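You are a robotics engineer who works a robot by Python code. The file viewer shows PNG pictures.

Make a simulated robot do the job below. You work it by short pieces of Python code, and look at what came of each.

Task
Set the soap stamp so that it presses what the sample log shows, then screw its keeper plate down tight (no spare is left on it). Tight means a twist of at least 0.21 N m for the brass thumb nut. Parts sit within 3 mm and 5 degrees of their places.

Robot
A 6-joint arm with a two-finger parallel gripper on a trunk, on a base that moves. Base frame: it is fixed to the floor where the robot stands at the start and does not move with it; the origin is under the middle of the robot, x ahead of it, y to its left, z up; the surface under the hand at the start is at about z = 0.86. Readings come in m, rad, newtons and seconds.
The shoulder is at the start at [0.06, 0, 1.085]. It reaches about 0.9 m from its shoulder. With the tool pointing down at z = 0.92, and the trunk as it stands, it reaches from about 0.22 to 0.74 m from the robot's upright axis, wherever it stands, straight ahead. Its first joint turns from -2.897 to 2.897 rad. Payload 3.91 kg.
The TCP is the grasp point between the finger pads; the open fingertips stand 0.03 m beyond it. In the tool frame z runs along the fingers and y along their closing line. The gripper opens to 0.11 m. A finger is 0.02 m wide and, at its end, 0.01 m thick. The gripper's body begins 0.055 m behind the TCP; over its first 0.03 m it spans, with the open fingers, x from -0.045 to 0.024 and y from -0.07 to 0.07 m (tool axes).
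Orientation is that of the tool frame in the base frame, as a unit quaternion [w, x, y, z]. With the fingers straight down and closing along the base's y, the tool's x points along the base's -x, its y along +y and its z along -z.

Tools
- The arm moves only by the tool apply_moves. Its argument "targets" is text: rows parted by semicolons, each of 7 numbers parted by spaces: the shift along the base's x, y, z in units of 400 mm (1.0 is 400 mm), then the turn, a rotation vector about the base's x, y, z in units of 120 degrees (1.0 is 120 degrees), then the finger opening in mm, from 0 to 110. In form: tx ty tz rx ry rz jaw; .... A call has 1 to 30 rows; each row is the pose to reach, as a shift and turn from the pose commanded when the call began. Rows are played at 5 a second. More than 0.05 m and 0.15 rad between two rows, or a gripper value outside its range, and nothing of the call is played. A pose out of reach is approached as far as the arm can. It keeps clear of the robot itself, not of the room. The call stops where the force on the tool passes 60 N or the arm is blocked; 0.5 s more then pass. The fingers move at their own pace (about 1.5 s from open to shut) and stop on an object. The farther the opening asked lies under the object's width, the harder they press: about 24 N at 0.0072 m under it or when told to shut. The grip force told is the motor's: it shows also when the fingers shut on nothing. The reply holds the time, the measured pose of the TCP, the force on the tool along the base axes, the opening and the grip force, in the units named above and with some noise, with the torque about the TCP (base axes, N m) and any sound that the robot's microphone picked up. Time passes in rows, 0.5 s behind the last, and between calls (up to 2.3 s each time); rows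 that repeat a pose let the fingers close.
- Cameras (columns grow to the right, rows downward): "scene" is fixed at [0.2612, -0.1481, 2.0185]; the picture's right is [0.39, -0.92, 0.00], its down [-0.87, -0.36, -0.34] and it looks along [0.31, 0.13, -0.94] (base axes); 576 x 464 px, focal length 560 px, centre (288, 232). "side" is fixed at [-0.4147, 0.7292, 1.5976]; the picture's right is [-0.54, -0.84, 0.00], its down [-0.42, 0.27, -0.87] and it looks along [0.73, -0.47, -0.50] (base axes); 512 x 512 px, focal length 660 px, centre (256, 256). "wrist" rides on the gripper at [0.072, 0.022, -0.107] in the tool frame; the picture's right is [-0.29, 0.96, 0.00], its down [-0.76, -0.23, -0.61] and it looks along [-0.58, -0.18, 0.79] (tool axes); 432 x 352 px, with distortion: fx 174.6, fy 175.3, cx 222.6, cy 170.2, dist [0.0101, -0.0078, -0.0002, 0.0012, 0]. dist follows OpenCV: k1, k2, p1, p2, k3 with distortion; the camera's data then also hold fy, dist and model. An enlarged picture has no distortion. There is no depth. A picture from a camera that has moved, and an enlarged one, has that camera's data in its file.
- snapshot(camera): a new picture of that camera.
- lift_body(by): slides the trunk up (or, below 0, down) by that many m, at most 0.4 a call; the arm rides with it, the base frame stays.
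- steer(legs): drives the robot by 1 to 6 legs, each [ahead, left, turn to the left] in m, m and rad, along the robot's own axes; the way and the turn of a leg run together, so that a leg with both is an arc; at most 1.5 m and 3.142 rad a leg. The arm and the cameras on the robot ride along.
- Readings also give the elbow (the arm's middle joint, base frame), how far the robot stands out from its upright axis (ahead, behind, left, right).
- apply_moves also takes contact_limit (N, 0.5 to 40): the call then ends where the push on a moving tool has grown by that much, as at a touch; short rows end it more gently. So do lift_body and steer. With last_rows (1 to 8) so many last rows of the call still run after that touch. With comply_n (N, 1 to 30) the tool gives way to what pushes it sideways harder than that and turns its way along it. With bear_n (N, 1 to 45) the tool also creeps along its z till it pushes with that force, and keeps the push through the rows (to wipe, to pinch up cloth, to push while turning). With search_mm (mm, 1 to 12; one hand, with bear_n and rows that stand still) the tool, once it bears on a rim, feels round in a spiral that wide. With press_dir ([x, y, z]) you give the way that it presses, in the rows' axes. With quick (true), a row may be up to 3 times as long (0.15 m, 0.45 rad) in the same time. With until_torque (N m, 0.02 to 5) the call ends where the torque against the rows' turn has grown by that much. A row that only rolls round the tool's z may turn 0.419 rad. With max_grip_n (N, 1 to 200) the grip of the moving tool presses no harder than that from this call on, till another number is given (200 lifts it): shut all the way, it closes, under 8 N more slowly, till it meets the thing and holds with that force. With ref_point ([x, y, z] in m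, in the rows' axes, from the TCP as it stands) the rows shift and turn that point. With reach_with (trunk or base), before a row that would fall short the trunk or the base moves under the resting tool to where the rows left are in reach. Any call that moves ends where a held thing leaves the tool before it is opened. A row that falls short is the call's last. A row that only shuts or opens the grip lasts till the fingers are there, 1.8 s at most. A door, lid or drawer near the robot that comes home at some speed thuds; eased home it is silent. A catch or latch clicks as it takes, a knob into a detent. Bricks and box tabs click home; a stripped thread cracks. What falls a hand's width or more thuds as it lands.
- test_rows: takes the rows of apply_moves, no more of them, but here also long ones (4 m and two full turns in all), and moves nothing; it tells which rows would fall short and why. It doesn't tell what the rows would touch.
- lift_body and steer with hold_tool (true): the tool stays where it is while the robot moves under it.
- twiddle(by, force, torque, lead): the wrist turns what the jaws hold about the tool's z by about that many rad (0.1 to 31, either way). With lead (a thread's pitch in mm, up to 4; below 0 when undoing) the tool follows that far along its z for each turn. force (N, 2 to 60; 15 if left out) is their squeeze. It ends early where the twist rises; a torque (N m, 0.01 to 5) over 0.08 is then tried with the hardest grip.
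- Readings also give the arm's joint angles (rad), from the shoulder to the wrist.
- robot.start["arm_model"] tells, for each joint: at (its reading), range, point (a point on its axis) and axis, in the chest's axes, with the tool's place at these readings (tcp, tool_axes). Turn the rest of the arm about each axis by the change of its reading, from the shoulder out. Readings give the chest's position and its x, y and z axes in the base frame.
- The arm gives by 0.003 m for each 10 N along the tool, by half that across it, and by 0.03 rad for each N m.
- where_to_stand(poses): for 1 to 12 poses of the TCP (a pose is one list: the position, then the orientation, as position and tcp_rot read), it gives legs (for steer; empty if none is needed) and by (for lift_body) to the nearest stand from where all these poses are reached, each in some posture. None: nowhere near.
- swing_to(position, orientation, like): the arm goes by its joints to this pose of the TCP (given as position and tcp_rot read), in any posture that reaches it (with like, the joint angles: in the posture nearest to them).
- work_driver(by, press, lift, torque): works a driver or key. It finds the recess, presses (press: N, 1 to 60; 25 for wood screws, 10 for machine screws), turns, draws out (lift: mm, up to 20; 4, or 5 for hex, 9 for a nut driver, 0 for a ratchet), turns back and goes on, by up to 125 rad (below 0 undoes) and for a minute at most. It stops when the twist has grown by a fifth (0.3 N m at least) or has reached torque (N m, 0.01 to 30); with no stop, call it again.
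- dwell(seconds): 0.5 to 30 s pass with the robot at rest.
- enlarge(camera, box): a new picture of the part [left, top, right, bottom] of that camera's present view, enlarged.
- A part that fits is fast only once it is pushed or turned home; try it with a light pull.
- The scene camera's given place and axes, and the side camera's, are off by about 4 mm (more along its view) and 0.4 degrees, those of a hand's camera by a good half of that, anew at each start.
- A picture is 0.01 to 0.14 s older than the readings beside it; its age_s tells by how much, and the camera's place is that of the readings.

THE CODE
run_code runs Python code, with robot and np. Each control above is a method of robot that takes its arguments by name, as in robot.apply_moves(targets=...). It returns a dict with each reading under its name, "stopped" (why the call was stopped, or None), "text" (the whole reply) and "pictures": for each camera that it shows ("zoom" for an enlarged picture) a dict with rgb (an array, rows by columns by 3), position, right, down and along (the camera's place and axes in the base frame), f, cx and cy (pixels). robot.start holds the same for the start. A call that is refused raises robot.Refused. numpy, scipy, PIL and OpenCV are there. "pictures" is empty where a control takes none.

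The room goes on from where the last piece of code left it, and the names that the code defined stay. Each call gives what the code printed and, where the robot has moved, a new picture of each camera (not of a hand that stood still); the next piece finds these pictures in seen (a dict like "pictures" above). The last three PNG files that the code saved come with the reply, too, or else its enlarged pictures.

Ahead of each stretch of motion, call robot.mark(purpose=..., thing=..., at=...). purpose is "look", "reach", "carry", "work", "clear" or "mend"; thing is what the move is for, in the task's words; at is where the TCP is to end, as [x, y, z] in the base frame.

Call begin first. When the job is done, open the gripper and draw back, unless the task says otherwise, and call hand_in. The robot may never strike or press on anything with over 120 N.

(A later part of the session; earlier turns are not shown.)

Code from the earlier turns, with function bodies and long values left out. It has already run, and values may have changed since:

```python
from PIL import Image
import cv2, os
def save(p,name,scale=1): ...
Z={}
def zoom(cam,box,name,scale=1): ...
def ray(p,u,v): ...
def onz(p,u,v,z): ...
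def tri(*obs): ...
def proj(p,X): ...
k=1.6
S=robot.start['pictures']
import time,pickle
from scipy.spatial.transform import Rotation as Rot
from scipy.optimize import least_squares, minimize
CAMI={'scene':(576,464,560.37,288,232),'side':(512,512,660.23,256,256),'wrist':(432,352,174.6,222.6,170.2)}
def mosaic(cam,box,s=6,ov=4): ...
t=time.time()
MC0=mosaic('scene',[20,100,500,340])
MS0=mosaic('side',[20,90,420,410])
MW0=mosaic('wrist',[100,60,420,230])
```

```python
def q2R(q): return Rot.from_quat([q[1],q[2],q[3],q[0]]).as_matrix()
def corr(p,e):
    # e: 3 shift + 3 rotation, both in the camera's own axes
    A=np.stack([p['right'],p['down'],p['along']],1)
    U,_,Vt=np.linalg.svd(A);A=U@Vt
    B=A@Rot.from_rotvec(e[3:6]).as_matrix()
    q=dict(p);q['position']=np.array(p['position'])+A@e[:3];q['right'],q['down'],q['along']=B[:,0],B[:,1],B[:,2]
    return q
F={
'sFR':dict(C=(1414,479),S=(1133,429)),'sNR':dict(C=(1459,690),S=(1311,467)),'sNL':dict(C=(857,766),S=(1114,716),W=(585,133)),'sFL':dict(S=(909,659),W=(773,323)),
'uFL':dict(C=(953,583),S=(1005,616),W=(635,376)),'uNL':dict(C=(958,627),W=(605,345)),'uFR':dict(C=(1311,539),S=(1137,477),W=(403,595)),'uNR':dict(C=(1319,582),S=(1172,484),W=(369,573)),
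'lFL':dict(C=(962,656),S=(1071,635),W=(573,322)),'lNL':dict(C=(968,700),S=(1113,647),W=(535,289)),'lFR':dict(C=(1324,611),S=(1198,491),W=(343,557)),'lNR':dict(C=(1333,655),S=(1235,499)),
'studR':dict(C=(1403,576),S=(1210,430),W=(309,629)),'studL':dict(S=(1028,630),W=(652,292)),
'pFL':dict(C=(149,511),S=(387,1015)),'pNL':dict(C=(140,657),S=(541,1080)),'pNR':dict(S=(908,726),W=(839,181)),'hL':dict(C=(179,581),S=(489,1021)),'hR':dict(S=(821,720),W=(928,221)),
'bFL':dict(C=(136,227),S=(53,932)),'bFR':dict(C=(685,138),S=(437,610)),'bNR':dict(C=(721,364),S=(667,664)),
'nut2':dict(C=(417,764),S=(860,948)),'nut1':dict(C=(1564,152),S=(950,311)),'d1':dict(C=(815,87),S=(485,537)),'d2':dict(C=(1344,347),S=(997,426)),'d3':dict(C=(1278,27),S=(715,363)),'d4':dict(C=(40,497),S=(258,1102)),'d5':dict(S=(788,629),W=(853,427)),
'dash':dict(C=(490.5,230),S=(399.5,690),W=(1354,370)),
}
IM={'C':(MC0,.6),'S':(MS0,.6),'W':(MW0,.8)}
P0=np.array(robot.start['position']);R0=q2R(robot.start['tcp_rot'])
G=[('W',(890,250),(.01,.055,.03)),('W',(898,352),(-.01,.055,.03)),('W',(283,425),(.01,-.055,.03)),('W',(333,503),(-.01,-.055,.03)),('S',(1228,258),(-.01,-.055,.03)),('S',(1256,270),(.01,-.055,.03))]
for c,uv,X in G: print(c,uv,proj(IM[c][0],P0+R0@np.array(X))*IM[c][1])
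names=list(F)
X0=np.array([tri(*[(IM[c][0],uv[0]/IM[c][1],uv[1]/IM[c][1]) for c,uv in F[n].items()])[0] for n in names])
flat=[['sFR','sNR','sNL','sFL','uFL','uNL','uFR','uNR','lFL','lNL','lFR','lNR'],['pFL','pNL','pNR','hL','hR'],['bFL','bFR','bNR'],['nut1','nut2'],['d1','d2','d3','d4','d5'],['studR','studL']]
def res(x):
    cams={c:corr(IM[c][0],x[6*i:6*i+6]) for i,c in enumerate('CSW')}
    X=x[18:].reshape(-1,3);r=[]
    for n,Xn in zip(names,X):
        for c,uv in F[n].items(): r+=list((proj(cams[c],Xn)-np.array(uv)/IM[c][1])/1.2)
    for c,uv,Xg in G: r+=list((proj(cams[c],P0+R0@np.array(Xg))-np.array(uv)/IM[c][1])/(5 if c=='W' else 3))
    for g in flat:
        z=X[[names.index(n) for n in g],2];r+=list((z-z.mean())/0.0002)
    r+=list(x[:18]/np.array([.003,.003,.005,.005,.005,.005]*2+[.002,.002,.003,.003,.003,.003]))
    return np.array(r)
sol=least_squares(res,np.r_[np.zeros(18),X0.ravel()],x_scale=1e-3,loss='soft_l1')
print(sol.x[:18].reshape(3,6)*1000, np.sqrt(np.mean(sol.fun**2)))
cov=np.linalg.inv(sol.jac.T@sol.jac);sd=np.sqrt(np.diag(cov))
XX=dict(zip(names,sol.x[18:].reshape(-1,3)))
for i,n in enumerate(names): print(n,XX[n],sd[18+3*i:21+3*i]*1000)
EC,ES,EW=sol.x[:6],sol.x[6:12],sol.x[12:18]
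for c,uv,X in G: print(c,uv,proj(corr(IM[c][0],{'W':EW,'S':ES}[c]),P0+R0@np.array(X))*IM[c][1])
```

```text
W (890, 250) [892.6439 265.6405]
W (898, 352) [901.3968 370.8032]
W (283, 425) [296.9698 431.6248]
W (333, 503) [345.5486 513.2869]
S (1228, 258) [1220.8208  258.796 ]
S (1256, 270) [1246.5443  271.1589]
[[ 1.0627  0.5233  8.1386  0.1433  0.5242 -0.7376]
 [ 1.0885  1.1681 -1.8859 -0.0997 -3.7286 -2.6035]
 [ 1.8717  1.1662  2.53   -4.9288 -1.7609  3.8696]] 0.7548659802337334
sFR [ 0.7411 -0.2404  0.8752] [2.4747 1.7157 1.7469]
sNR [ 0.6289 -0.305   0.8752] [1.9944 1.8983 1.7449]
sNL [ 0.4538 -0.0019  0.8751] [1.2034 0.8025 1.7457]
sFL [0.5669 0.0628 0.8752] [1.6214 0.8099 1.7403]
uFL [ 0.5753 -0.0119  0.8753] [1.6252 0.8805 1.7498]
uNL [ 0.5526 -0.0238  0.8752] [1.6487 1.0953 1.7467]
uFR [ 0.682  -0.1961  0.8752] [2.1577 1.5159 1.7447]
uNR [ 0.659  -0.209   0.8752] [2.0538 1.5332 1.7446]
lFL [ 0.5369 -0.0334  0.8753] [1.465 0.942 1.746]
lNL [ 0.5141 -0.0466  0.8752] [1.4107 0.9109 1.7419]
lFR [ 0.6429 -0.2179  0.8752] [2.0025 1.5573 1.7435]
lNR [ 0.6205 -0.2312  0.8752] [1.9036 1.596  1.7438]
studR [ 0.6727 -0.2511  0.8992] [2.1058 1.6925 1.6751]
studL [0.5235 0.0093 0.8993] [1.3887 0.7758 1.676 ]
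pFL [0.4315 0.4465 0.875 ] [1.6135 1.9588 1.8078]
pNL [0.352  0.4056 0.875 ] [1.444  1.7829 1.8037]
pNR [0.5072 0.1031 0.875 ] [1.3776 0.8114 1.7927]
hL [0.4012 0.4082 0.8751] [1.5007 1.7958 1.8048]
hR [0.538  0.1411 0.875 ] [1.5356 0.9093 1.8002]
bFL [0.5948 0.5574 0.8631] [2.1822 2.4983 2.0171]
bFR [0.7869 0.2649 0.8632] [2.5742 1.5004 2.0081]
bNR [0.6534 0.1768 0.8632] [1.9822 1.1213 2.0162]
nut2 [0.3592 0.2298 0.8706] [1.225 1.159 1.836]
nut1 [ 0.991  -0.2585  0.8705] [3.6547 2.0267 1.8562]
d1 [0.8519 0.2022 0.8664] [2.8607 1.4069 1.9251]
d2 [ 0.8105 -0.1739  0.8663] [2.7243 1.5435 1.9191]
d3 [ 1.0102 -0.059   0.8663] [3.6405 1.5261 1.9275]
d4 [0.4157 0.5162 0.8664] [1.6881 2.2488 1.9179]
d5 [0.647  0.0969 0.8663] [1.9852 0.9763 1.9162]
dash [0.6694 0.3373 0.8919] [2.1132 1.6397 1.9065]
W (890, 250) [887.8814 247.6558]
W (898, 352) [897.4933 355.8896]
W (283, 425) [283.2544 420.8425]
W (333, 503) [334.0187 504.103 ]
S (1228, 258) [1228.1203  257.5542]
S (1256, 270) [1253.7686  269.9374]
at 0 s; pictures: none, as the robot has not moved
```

```python
TC={
'O1':('tA',[(153,157),(254,176),(228,265),(122,245)],(0.2,-1)),
'C':('tA',[(582,125),(660,178),(597,256),(517,198)],(-.8,-.6)),
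'O2':('tA',[(725,57),(823,37),(840,127),(738,149)],(1,-.2)),
'L':('tA',[(911,48),(1016,37),(1024,126),(916,138)],(0,-1)),
'P1':('tA',[(945,197),(1049,198),(1037,292),(931,292)],(1,0)),
'*1':('tA',[(131,375),(231,352),(248,444),(143,467)],(1,-.2)),
'E':('tA',[(416,383),(524,377),(524,468),(416,475)],(0,-1)),
'*2':('tA',[(648,396),(745,427),(704,518),(603,484)],(.4,-1)),
'O3':('tA',[(894,403),(999,371),(1023,459),(917,492)],(-.3,-1)),
'S1':('tA',[(209,517),(312,508),(315,600),(208,612)],(1,0)),
'G':('tA',[(424,571),(533,560),(535,654),(424,667)],(0,-1)),
'A1':('tA',[(674,619),(777,618),(770,716),(664,717)],(-1,0)),
'N':('tA',[(158,715),(262,697),(272,793),(166,814)],(1,-.2)),
'F':('tB',[(418,117),(514,76),(551,155),(454,197)],(.4,1)),
'R':('tB',[(653,157),(750,173),(727,260),(628,242)],(1,.2)),
'T':('tB',[(893,136),(986,171),(947,252),(852,216)],(-.4,1)),
'-':('tB',[(318,286),(418,286),(415,377),(314,378)],(1,0)),
'I':('tB',[(507,457),(604,421),(635,507),(537,545)],(1,-.4)),
'P2':('tB',[(762,540),(860,496),(898,580),(799,624)],(-.4,-1)),
'S2':('tB',[(220,682),(329,670),(337,763),(227,776)],(0,-1)),
'A2':('tB',[(481,665),(579,622),(616,707),(518,750)],(.4,1))}
T={}
ZT=0.8915
for n,(im,cs,up) in TC.items():
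    p=corr(Z[im],EC)
    P=np.array([onz(p,u/2-.25,v/2-.25,ZT) for u,v in cs]);c=P.mean(0)
    m=np.mean(cs,0);d=onz(p,(m[0]+20*up[0])/2,(m[1]+20*up[1])/2,ZT)-onz(p,m[0]/2,m[1]/2,ZT);a0=np.arctan2(d[1],d[0])
    e=np.roll(P,-1,0)-P;ang=np.arctan2(e[:,1],e[:,0]);a=np.angle(np.exp(4j*ang).mean())/4
    a+=np.round((a0-a)/(np.pi/2))*np.pi/2
    u=np.array([np.cos(a),np.sin(a),0]);w=np.array([-u[1],u[0],0])
    T[n]=np.array([c[0],c[1],a]);print(n,c[:2],round(np.degrees(a),1),np.round([np.abs((P-c)@u).mean()*2000,np.abs((P-c)@w).mean()*2000],1),round(np.hypot(*c[:2]),3))
def rect(p,c,a,z,hw,hh,res=0.0001):
    # top view: picture up = direction a
    u=np.array([np.cos(a),np.sin(a),0]);r=np.array([u[1],-u[0],0])
    xs=np.arange(-hw,hw+1e-9,res);ys=np.arange(hh,-hh-1e-9,-res)
    X=np.array([c[0],c[1],z])+xs[None,:,None]*r+ys[:,None,None]*u
    uv=proj(p,X).astype(np.float32)
    return cv2.remap(p['rgb'],uv[...,0],uv[...,1],cv2.INTER_CUBIC)
pc=corr(MC0,EC);ps=corr(MS0,ES)
tiles=[np.vstack([rect(pc,T[n],T[n][2],ZT,.012,.012),rect(ps,T[n],T[n][2],ZT,.012,.012)]) for n in T]
Image.fromarray(np.vstack([np.hstack(tiles[i*7:i*7+7]) for i in range(3)])).save('faces.png')
```

```text
O1 [0.5898 0.5173] 12.5 [18.5 20.2] 0.785
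C [0.6225 0.4509] 78.4 [19.7 18.7] 0.769
O2 [0.6542 0.4275] -53.5 [18.8 19.6] 0.781
L [0.6686 0.396 ] 30.7 [19.  19.9] 0.777
P1 [0.6413 0.3764] -68.3 [19.5 19.5] 0.744
*1 [0.5544 0.4968] -52.4 [18.8 19.3] 0.744
E [0.5716 0.4473] 28.0 [18.6 19.7] 0.726
*2 [0.5807 0.4096] 4.1 [19. 20.] 0.711
O3 [0.6053 0.364 ] 41.6 [18.8 19.9] 0.706
S1 [0.5334 0.4693] -60.2 [19.  18.8] 0.71
G [0.5394 0.4273] 29.8 [18.9 19.9] 0.688
A1 [0.547  0.3814] 113.8 [18.9 19.3] 0.667
N [0.4966 0.4576] -55.3 [18.9 19.4] 0.675
F [0.7151 0.3361] -131.1 [18.7 19.6] 0.79
R [0.7165 0.2937] -78.0 [19.  18.4] 0.774
T [0.7359 0.2552] -179.2 [18.2 19.5] 0.779
- [0.67   0.3378] -65.8 [18.7 19. ] 0.75
I [0.657  0.2887] -45.0 [19.1 19. ] 0.718
P2 [0.6613 0.2377] 48.5 [18.7 19.7] 0.703
S2 [0.5931 0.3162] 30.8 [18.8 19.9] 0.672
A2 [0.6187 0.274 ] -131.5 [18.7 19.3] 0.677
at 0 s; pictures: faces.png
```

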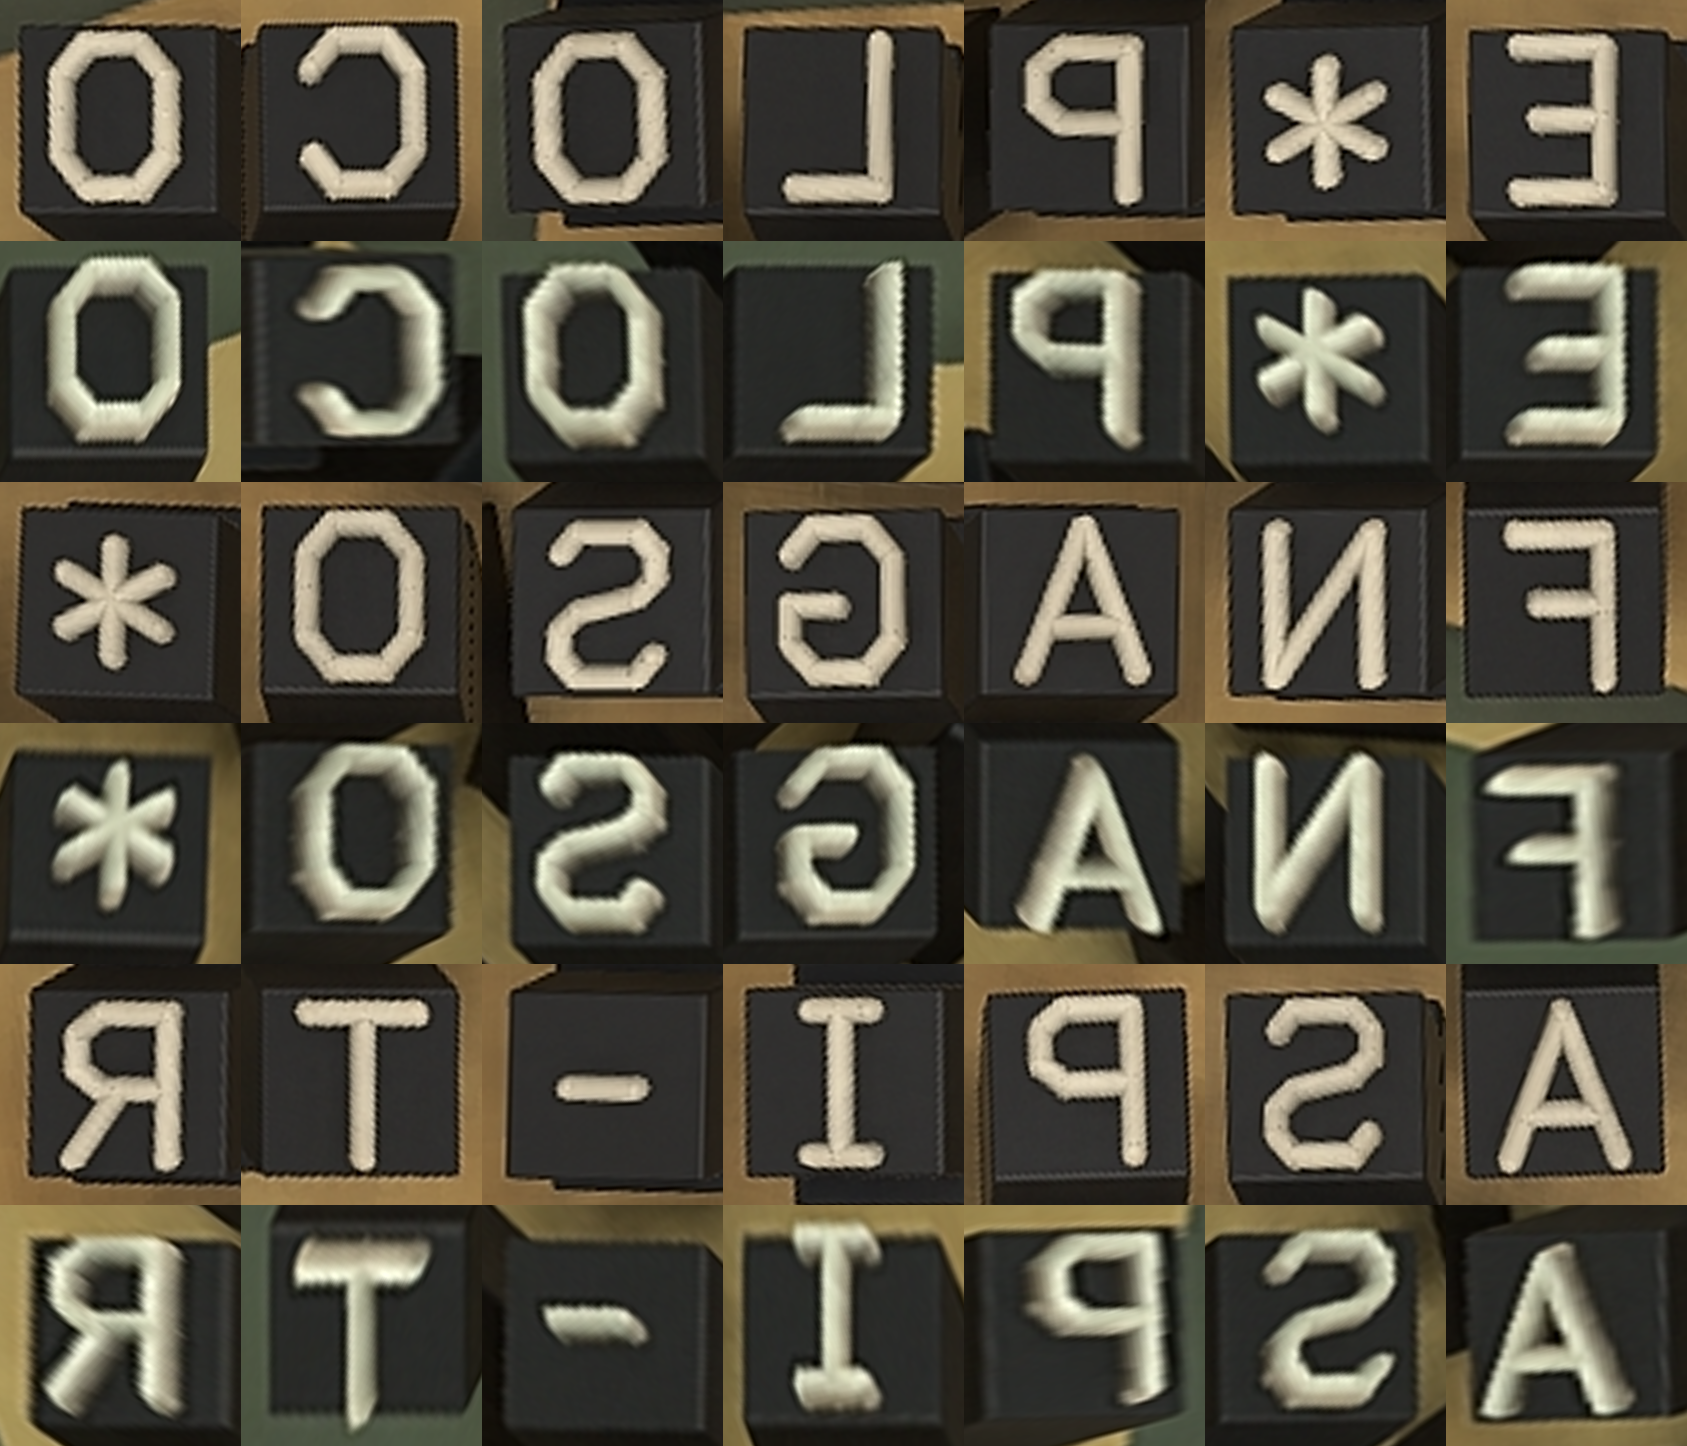

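```python
def frame(x,y,a,z=0):
    u=np.array([np.cos(a),np.sin(a),0]);r=np.array([u[1],-u[0],0])
    return np.array([x,y,z]),np.stack([r,u,[0,0,1]],1)   # columns: right, up, z
def box_edges(hx,hy,z0,z1,cx=0,cy=0,parts='tvb'):
    c=[(cx-hx,cy-hy),(cx+hx,cy-hy),(cx+hx,cy+hy),(cx-hx,cy+hy)];E=[]
    for i in range(4):
        a,b=c[i],c[(i+1)%4]
        if 't' in parts:E.append([(*a,z1),(*b,z1)])
        if 'b' in parts:E.append([(*a,z0),(*b,z0)])
        if 'v' in parts:E.append([(*a,z0),(*a,z1)])
    return E
def samp(E,n,m=0.12):
    E=np.array(E,float);t=np.linspace(m,1-m,n)
    P=E[:,None,0]*(1-t)[None,:,None]+E[:,None,1]*t[None,:,None]
    D=np.repeat((E[:,1]-E[:,0])[:,None],n,1)
    return P.reshape(-1,3),D.reshape(-1,3)
def visible(cam,P,boxes,eps=0.0002):
    o=np.array(cam['position']);vis=np.ones(len(P),bool)
    for O,A,lo,hi in boxes:
        ol=(o-O)@A;d=(P-o)@A
        with np.errstate(divide='ignore',invalid='ignore'):
            t0=(np.array(lo)+eps-ol)/d;t1=(np.array(hi)-eps-ol)/d
        tn=np.minimum(t0,t1).max(1);tf=np.maximum(t0,t1).min(1)
        vis&=~((tn<tf)&(tn<1)&(tf>0))
    return vis
def prep(p,sig=0.8):
    if 'g' not in p: p['g']=cv2.GaussianBlur(p['rgb'].astype(np.float32),(0,0),sig)
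    return p
def find_edges(cam,P,D,w,thr):
    uv=proj(cam,P);t=proj(cam,P+D*0.01)-uv;t/=np.linalg.norm(t,axis=1)[:,None]+1e-12;n=np.stack([-t[:,1],t[:,0]],1)
    s=np.arange(-w-1,w+1.01,0.5);prof=0
    for k in (-1.5,0,1.5):
        Q=(uv[:,None]+s[None,:,None]*n[:,None]+k*t[:,None]).astype(np.float32)
        prof=prof+cv2.remap(cam['g'],Q[...,0],Q[...,1],cv2.INTER_LINEAR)/3
    g=np.linalg.norm(prof[:,2:]-prof[:,:-2],axis=2);s=s[1:-1]
    i=np.argmax(g[:,1:-1],1)+1;k=np.arange(len(P))
    a,b,c=g[k,i-1],g[k,i],g[k,i+1];off=s[i]+0.25*(a-c)/np.minimum(a-2*b+c,-1e-6)
    H,W=cam['rgb'].shape[:2]
    ok=(b>thr)&(b>=a)&(b>=c)&(uv[:,0]>w+4)&(uv[:,1]>w+4)&(uv[:,0]<W-w-4)&(uv[:,1]<H-w-4)
    return uv+n*off[:,None],n,ok,b
def type_local(d):
    wb,hb,hh,z0,z1,z2=d
    E=box_edges(wb/2,hb/2,z0,z1,parts='vb')+[[(-wb/2,s*hb/2,z1),(wb/2,s*hb/2,z1)] for s in(-1,1)]+[[(s*wb/2,k*hb/2,z1),(s*wb/2,k*hh/2,z1)] for s in(-1,1) for k in(-1,1)]+box_edges(wb/2,hh/2,z1,z2,parts='tv')
    return samp(E,7,0.15)
def type_pts(t,d):
    P,D=type_local(d);O,A=frame(*t);return O+P@A.T,D@A.T
def type_boxes(t,d):
    wb,hb,hh,z0,z1,z2=d;O,A=frame(*t)
    return [(O,A,(-wb/2,-hb/2,z0-.001),(wb/2,hb/2,z1)),(O,A,(-wb/2,-hh/2,z1-.001),(wb/2,hh/2,z2))]
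def draw(cam,P,name,box=None,scale=1,col=(255,0,0)):
    im=cam['rgb'];uv=proj(cam,P)
    if box is None: box=[int(max(0,uv[:,0].min()-30)),int(max(0,uv[:,1].min()-30)),int(uv[:,0].max()+30),int(uv[:,1].max()+30)]
    im=cv2.resize(im[box[1]:box[3],box[0]:box[2]],None,fx=scale,fy=scale,interpolation=cv2.INTER_CUBIC)
    for u,v in (uv-box[:2]+.5)*scale-.5: cv2.circle(im,(int(round(u*8)),int(round(v*8))),9,col,-1,cv2.LINE_AA,3)
    if name: Image.fromarray(im).save(name)
    return im
for m in (MC0,MS0,MW0):prep(m)
TD=np.array([.020,.025,.018,.8632,.8815,.891]);TN=list(T)
dS=np.zeros(3)
for it,w in enumerate([6,4,3,2,2]):
    cams=[corr(MC0,EC),corr(MS0,ES+np.r_[dS[:2],0,0,0,0])]
    boxes=sum([type_boxes(T[n],TD) for n in TN],[])
    PD=[type_pts(T[n],TD) for n in TN];P=np.vstack([a for a,b in PD]);D=np.vstack([b for a,b in PD])
    obs=[]
    for cam in cams:
        q,nn,ok,b=find_edges(cam,P,D,w,14)
        # leave out the pale letters
        lum=np.max([cv2.remap(cam['g'][...,2],(q[:,:1]+k*nn[:,:1]).astype(np.float32),(q[:,1:]+k*nn[:,1:]).astype(np.float32),cv2.INTER_LINEAR)[:,0] for k in(-3,3)],0)
        ok&=visible(cam,P,boxes)&(lum<105);obs.append((q,nn,ok))
    def r(x):
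        d=x[:6];P=np.vstack([type_pts(x[8+3*i:11+3*i],d)[0] for i in range(len(TN))])
        cs=[cams[0],corr(MS0,ES+np.r_[x[6:8],0,0,0,0])]
        return np.concatenate([((proj(c,P)-q)*nn).sum(1)[ok] for c,(q,nn,ok) in zip(cs,obs)]+[[(d[3]-.8632)/1e-5],x[6:8]/3e-4])
    s=least_squares(r,np.r_[TD,dS[:2],np.concatenate([T[n] for n in TN])],x_scale=np.r_[[1e-3]*8,[1e-3,1e-3,.05]*21],loss='soft_l1',f_scale=0.5)
    TD=s.x[:6];dS[:2]=s.x[6:8]
    for i,n in enumerate(TN):T[n]=s.x[8+3*i:11+3*i].copy()
    print(TD*1000,dS*1000,len(s.fun),np.median(np.abs(s.fun)))
for n in TN:print(n,T[n][:2],round(np.degrees(T[n][2]),1))
draw(cams[0],P[visible(cams[0],P,boxes)],'fitC.png',scale=1.7);draw(cams[1],P[visible(cams[1],P,boxes)],'fitS.png',scale=1.5);
```

```text
[ 19.855   25.6504  18.8488 863.2004 880.4377 889.6137] [-0.2772  1.1639  0.    ] 3241 0.2689760143674384
[ 19.8289  25.6382  18.8155 863.2003 880.4698 889.6283] [-0.2694  1.1729  0.    ] 3247 0.23761198931950828
[ 19.8188  25.6379  18.8255 863.2003 880.4776 889.6321] [-0.2753  1.171   0.    ] 3217 0.22654155245197816
[ 19.7978  25.639   18.812  863.2004 880.4882 889.6371] [-0.2796  1.1673  0.    ] 3164 0.2036345700590943
[ 19.7967  25.6397  18.8119 863.2004 880.4849 889.6334] [-0.2808  1.1678  0.    ] 3164 0.20265713717762035
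O1 [0.5905 0.5187] 12.5
C [0.623  0.4524] 79.0
O2 [0.6549 0.428 ] -51.6
L [0.6692 0.397 ] 30.7
P1 [0.6416 0.3769] -68.7
*1 [0.5545 0.4976] -51.2
E [0.5718 0.4481] 28.0
*2 [0.5811 0.4108] 1.9
O3 [0.6061 0.3651] 41.2
S1 [0.5331 0.4698] -60.2
G [0.5398 0.4282] 30.3
A1 [0.5471 0.3822] 113.5
N [0.4968 0.4585] -55.1
F [0.716  0.3368] -130.5
R [0.7164 0.2943] -78.9
T [0.7365 0.2557] -179.3
- [0.6703 0.3387] -66.8
I [0.6577 0.2892] -44.7
P2 [0.6622 0.238 ] 50.4
S2 [0.5935 0.3168] 31.7
A2 [0.6194 0.2743] -129.8
at 0 s; pictures: fitC.png, fitS.png
```

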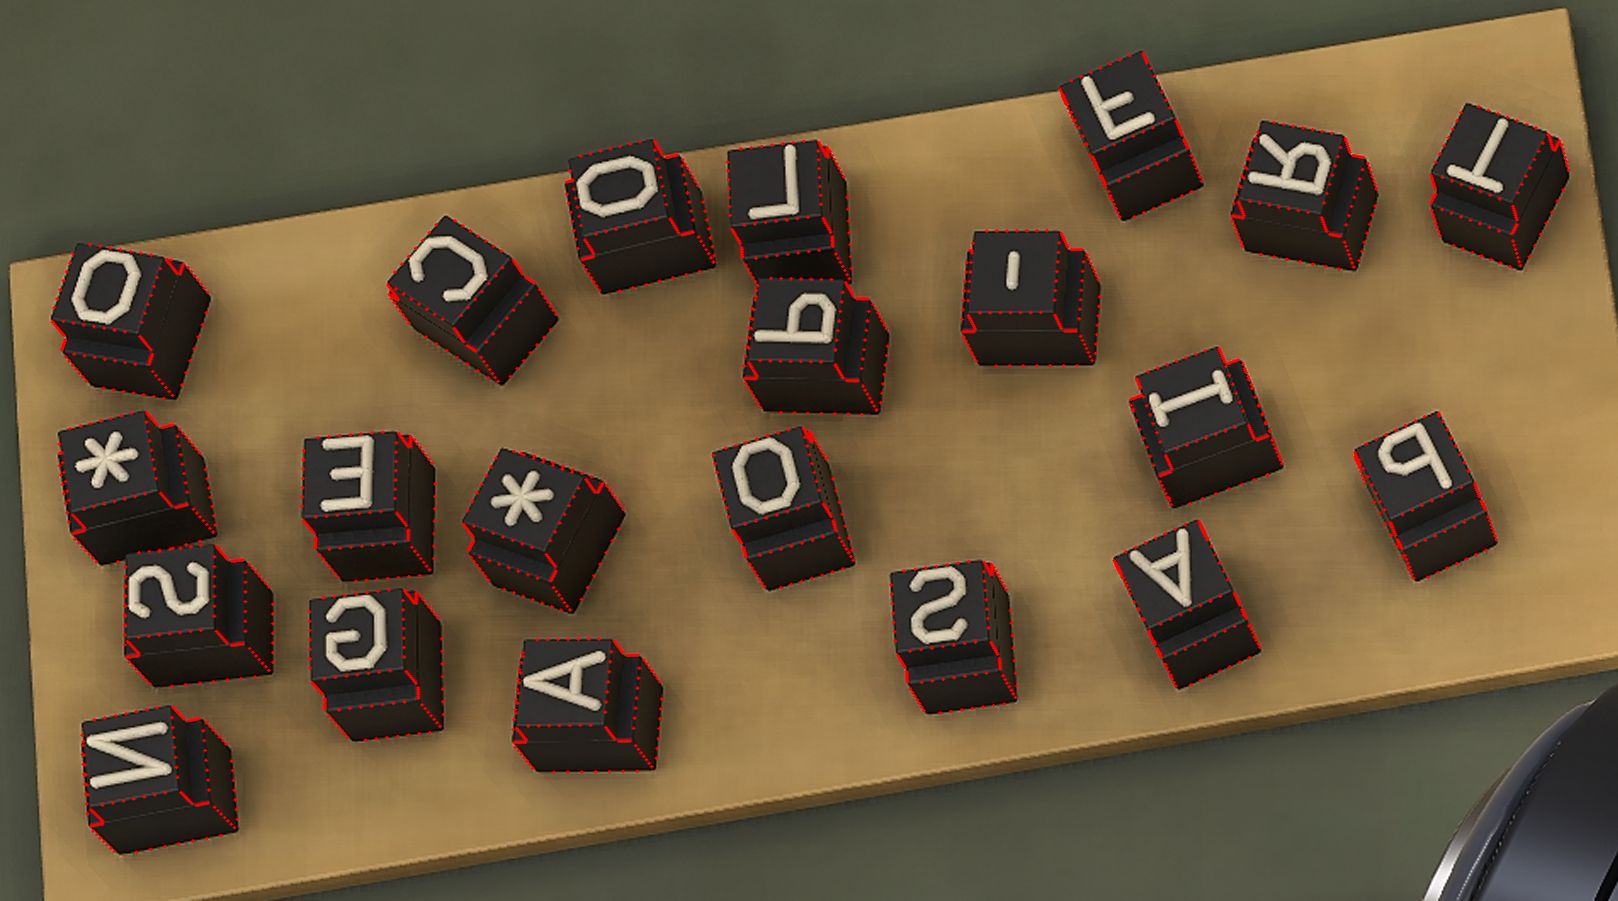

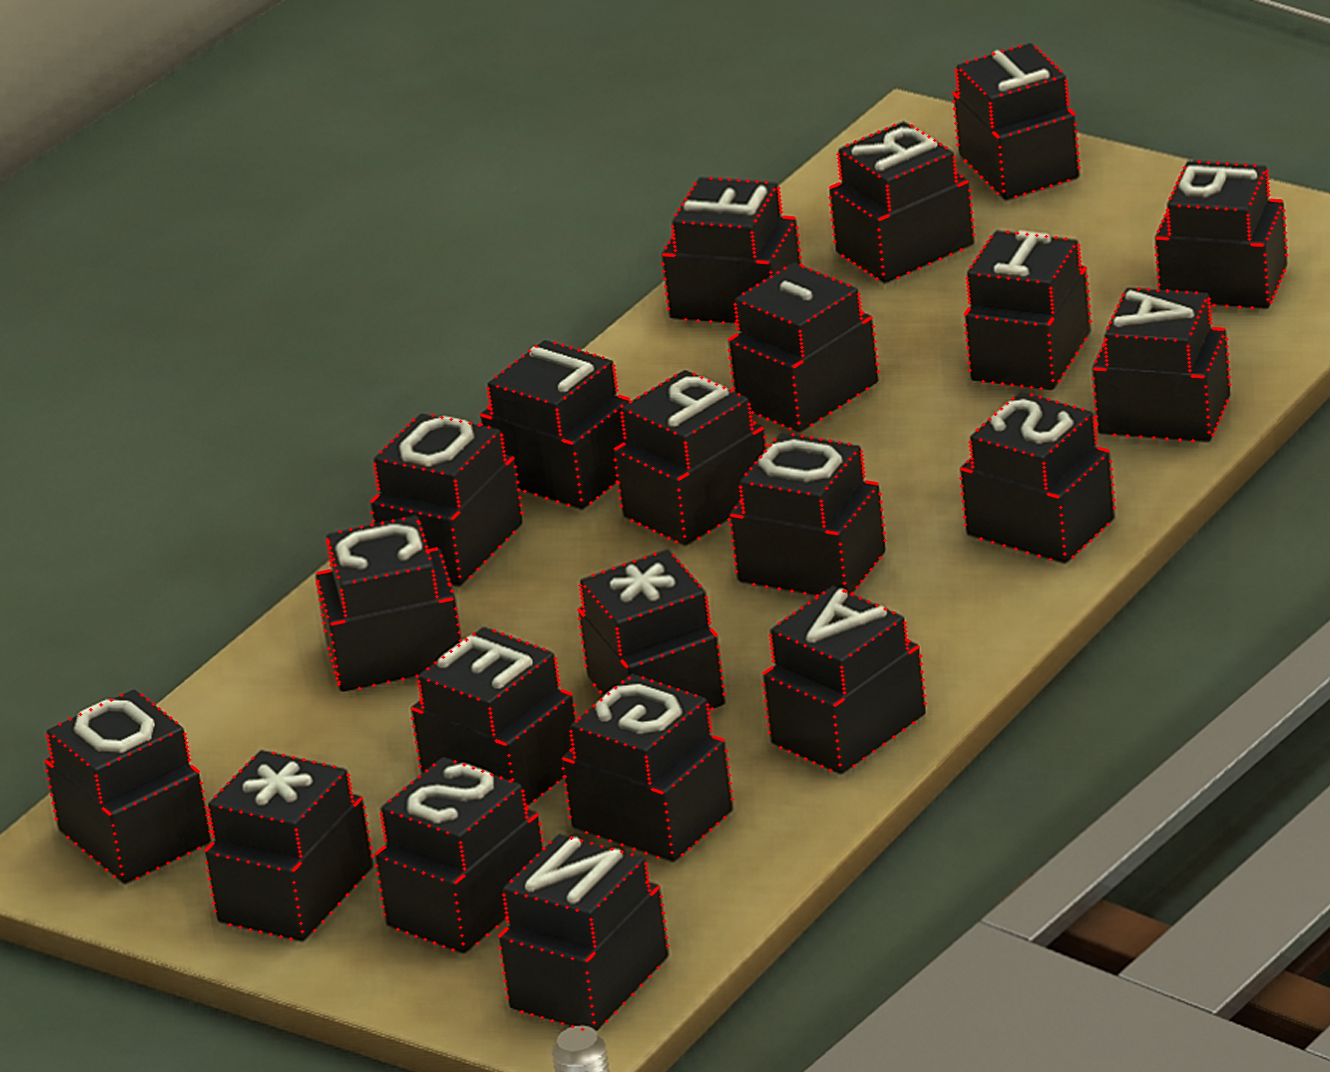

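```python
def stamp_local(d):
    L,W,zt,sw,sh,pt,ro,dep,zb=d
    E=box_edges(L/2,W/2,zt-dep,zt,parts='t')
    P,D=samp(E,30,0.03)
    P2,D2=samp(box_edges(L/2,W/2,zb,zt,parts='b')+box_edges(L/2,W/2,zt-dep,zt,parts='b'),14,0.05)
    E=[]
    for s in(-1,1):
        for i in range(9):E+=box_edges(sw/2,sh/2,zt-dep,zt,(i-4)*pt,s*ro,parts='t')
    P3,D3=samp(E,4,0.2)
    return np.vstack([P,P3,P2]),np.vstack([D,D3,D2])
def stamp_pts(t,d):
    P,D=stamp_local(d);O,A=frame(*t);return O+P@A.T,D@A.T
def stamp_boxes(t,d):
    O,A=frame(*t);return [(O,A,(-d[0]/2,-d[1]/2,d[8]-.001),(d[0]/2,d[1]/2,d[2]))]
def circ(r,z,cx=0,cy=0,n=16):
    a=np.arange(n)*2*np.pi/n
    return np.stack([cx+r*np.cos(a),cy+r*np.sin(a),z+0*a],1),np.stack([-np.sin(a),np.cos(a),0*a],1)*r
def plate_local(d):
    L,W,zt,sl,sh,ro,hx,hr=d
    P,D=samp(box_edges(L/2,W/2,0,zt,parts='t')+box_edges(sl/2,sh/2,0,zt,0,ro,parts='t')+box_edges(sl/2,sh/2,0,zt,0,-ro,parts='t'),16,0.08)
    c1=circ(hr,zt,hx);c2=circ(hr,zt,-hx)
    return np.vstack([P,c1[0],c2[0]]),np.vstack([D,c1[1],c2[1]])
def plate_pts(t,d):
    P,D=plate_local(d);O,A=frame(*t);return O+P@A.T,D@A.T
def board_pts(t,d):
    P,D=samp(box_edges(d[0]/2,d[1]/2,0,d[2],parts='t'),30,0.03);O,A=frame(*t);return O+P@A.T,D@A.T
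c=(XX['sFR']+XX['sNR']+XX['sNL']+XX['sFL'])/4;v=XX['sFR']+XX['sNR']-XX['sNL']-XX['sFL']
ST=np.array([c[0],c[1],np.arctan2(v[1],v[0])+np.pi/2]);SD=np.array([.35,.13,.8752,.021,.0265,.024,.0222,.006,.857])
c=(XX['hL']+XX['hR'])/2;v=XX['hR']-XX['hL'];PT=np.array([c[0],c[1],np.arctan2(v[1],v[0])+np.pi/2]);PDm=np.array([.34,.09,.875,.22,.021,.0222,.15,.0048])
c=(XX['bFL']+XX['bNR'])/2;v=XX['bFR']-XX['bFL'];BT=np.array([c[0],c[1],np.arctan2(v[1],v[0])+np.pi/2]);BD=np.array([.35,.16,.8632])
print(ST,PT,BT)
r1=rect(corr(MC0,EC),ST,ST[2],.8752,.18,.07,.0002);r2=rect(corr(MS0,ES),ST,ST[2],.8752,.18,.07,.0002);r3=rect(corr(MW0,EW),ST,ST[2],.8752,.18,.07,.0002)
Image.fromarray(np.vstack([r1,r2,r3])).resize((1500,1750)).save('rs.png')
r1=rect(corr(MC0,EC),PT,PT[2],.875,.18,.06,.0002);r2=rect(corr(MS0,ES),PT,PT[2],.875,.18,.06,.0002)
Image.fromarray(np.vstack([r1,r2])).save('rp.png')
```

```text
[ 0.5977 -0.1211  0.5226] [0.4696 0.2747 0.4734] [0.6241 0.3671 0.5814]
at 0 s; pictures: rs.png, rp.png
```

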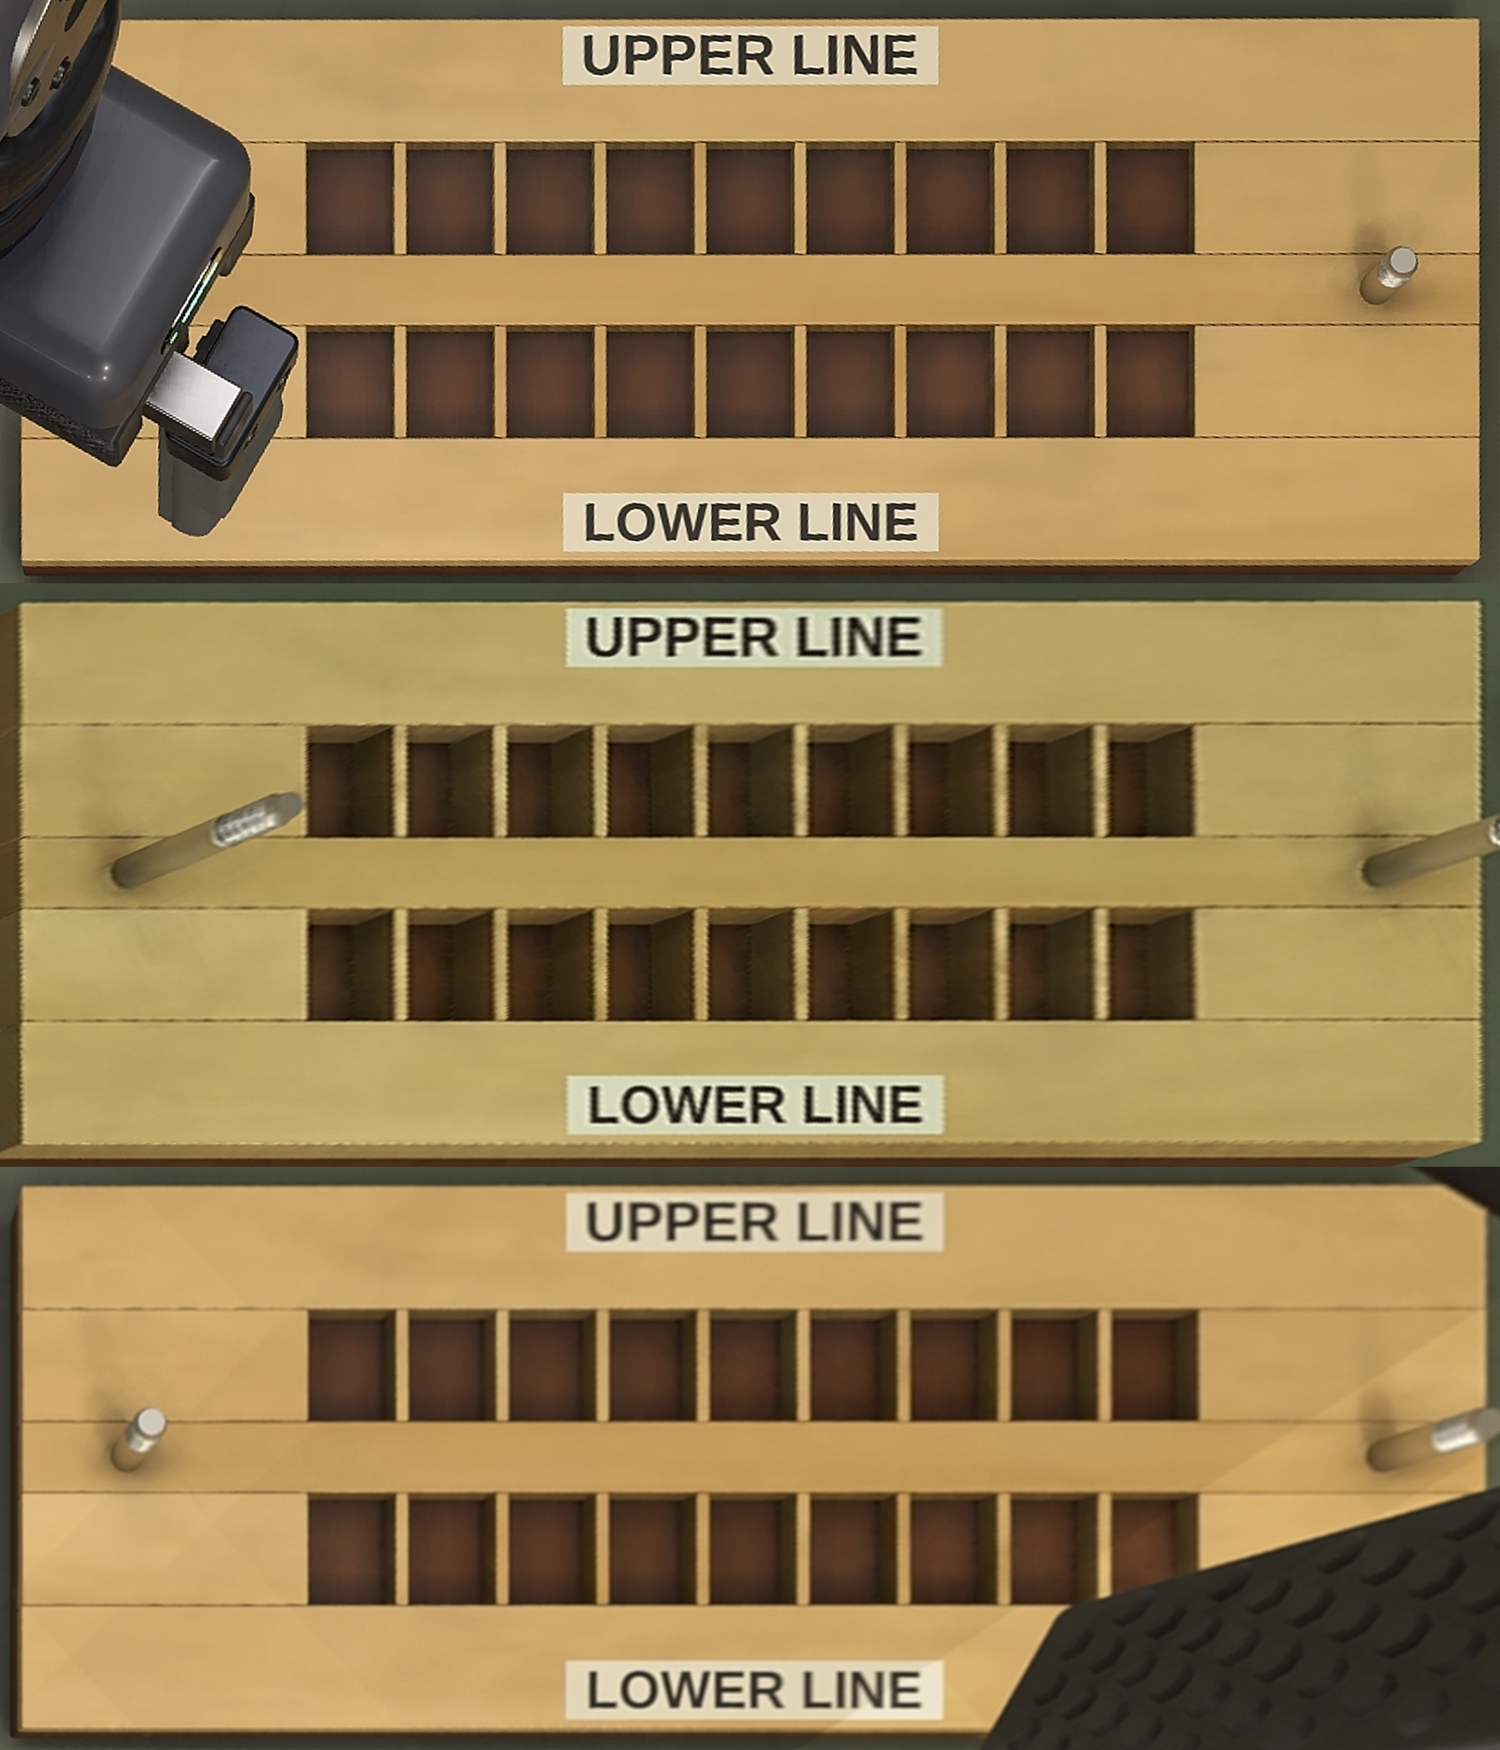

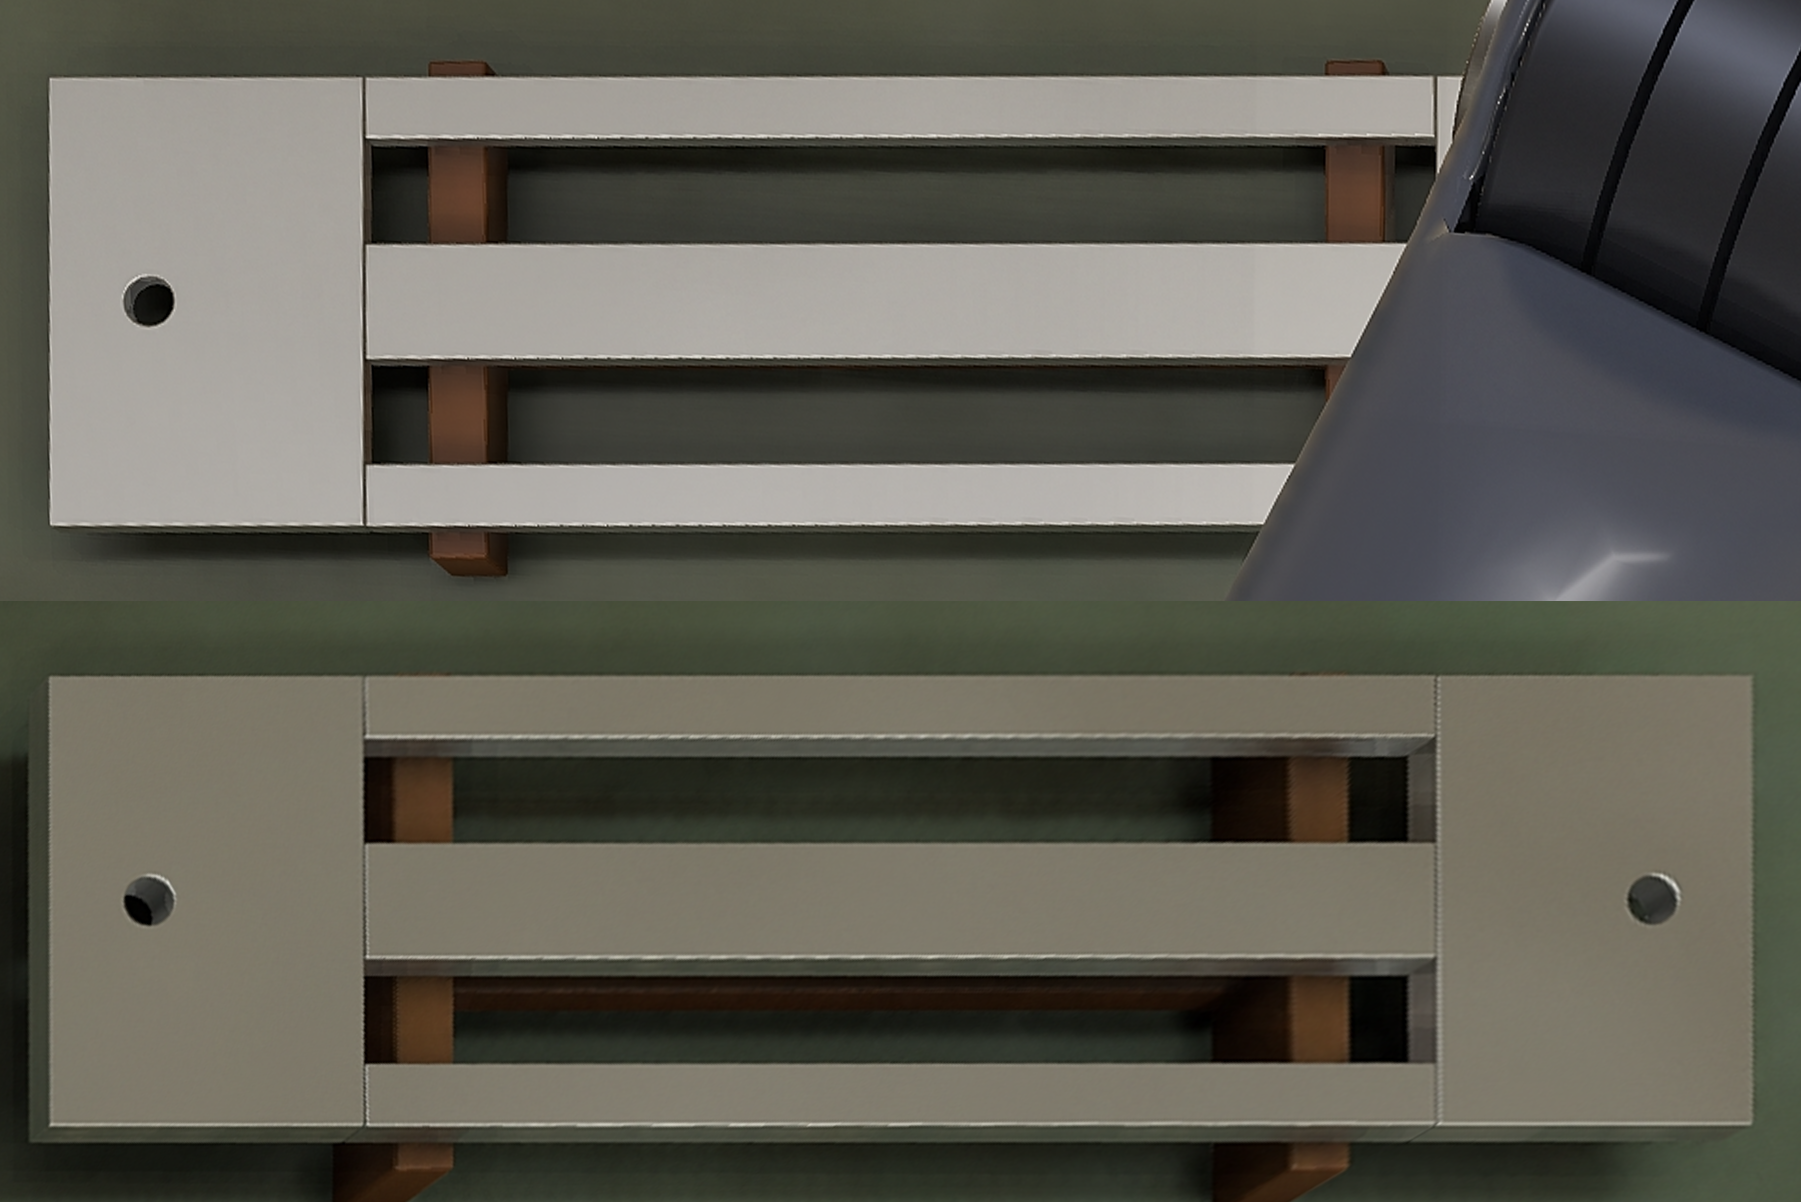

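```python
a=zoom('scene',[60,280,360,464],'base',1.8)
b=zoom('side',[200,200,512,512],'chest',1.8)
sn=robot.snapshot(camera='wrist');save(sn['pictures']['wrist'],'wfull.png',2.5)
print(robot.where_to_stand(poses=[[T[n][0],T[n][1],0.912,0,0,1,0] for n in ['O1','F','T','O2']]+[[0.673,-0.251,0.92,0,0,1,0]]))
```

```text
base (464, 576, 3) {'position': array([ 0.2612, -0.1481,  2.0185]), 'right': array([ 0.3859, -0.9226,  0.    ]), 'down': array([-0.8683, -0.3632, -0.3378]), 'along': array([ 0.3117,  0.1304, -0.9412]), 'f': 1075.9, 'cx': 437.8, 'cy': 18.6, 'age_s': 0.032}
chest (512, 512, 3) {'position': array([-0.4147,  0.7292,  1.5976]), 'right': array([-0.54  , -0.8417,  0.    ]), 'down': array([-0.4184,  0.2684, -0.8677]), 'along': array([ 0.7303, -0.4685, -0.4971]), 'f': 1083.5, 'cx': 91.9, 'cy': 91.9, 'age_s': 0.029}
{'stopped': None, 'text': 'legs: [[0.525, -0.15, 0.0], [0.0, 0.0, 1.047]]\nby: -0.2', 'legs': [[0.525, -0.15, 0.0], [0.0, 0.0, 1.047]], 'by': -0.2, 'pictures': {}}
at 0 s; pictures: scene, wrist, side, base.png, chest.png, wfull.png
```

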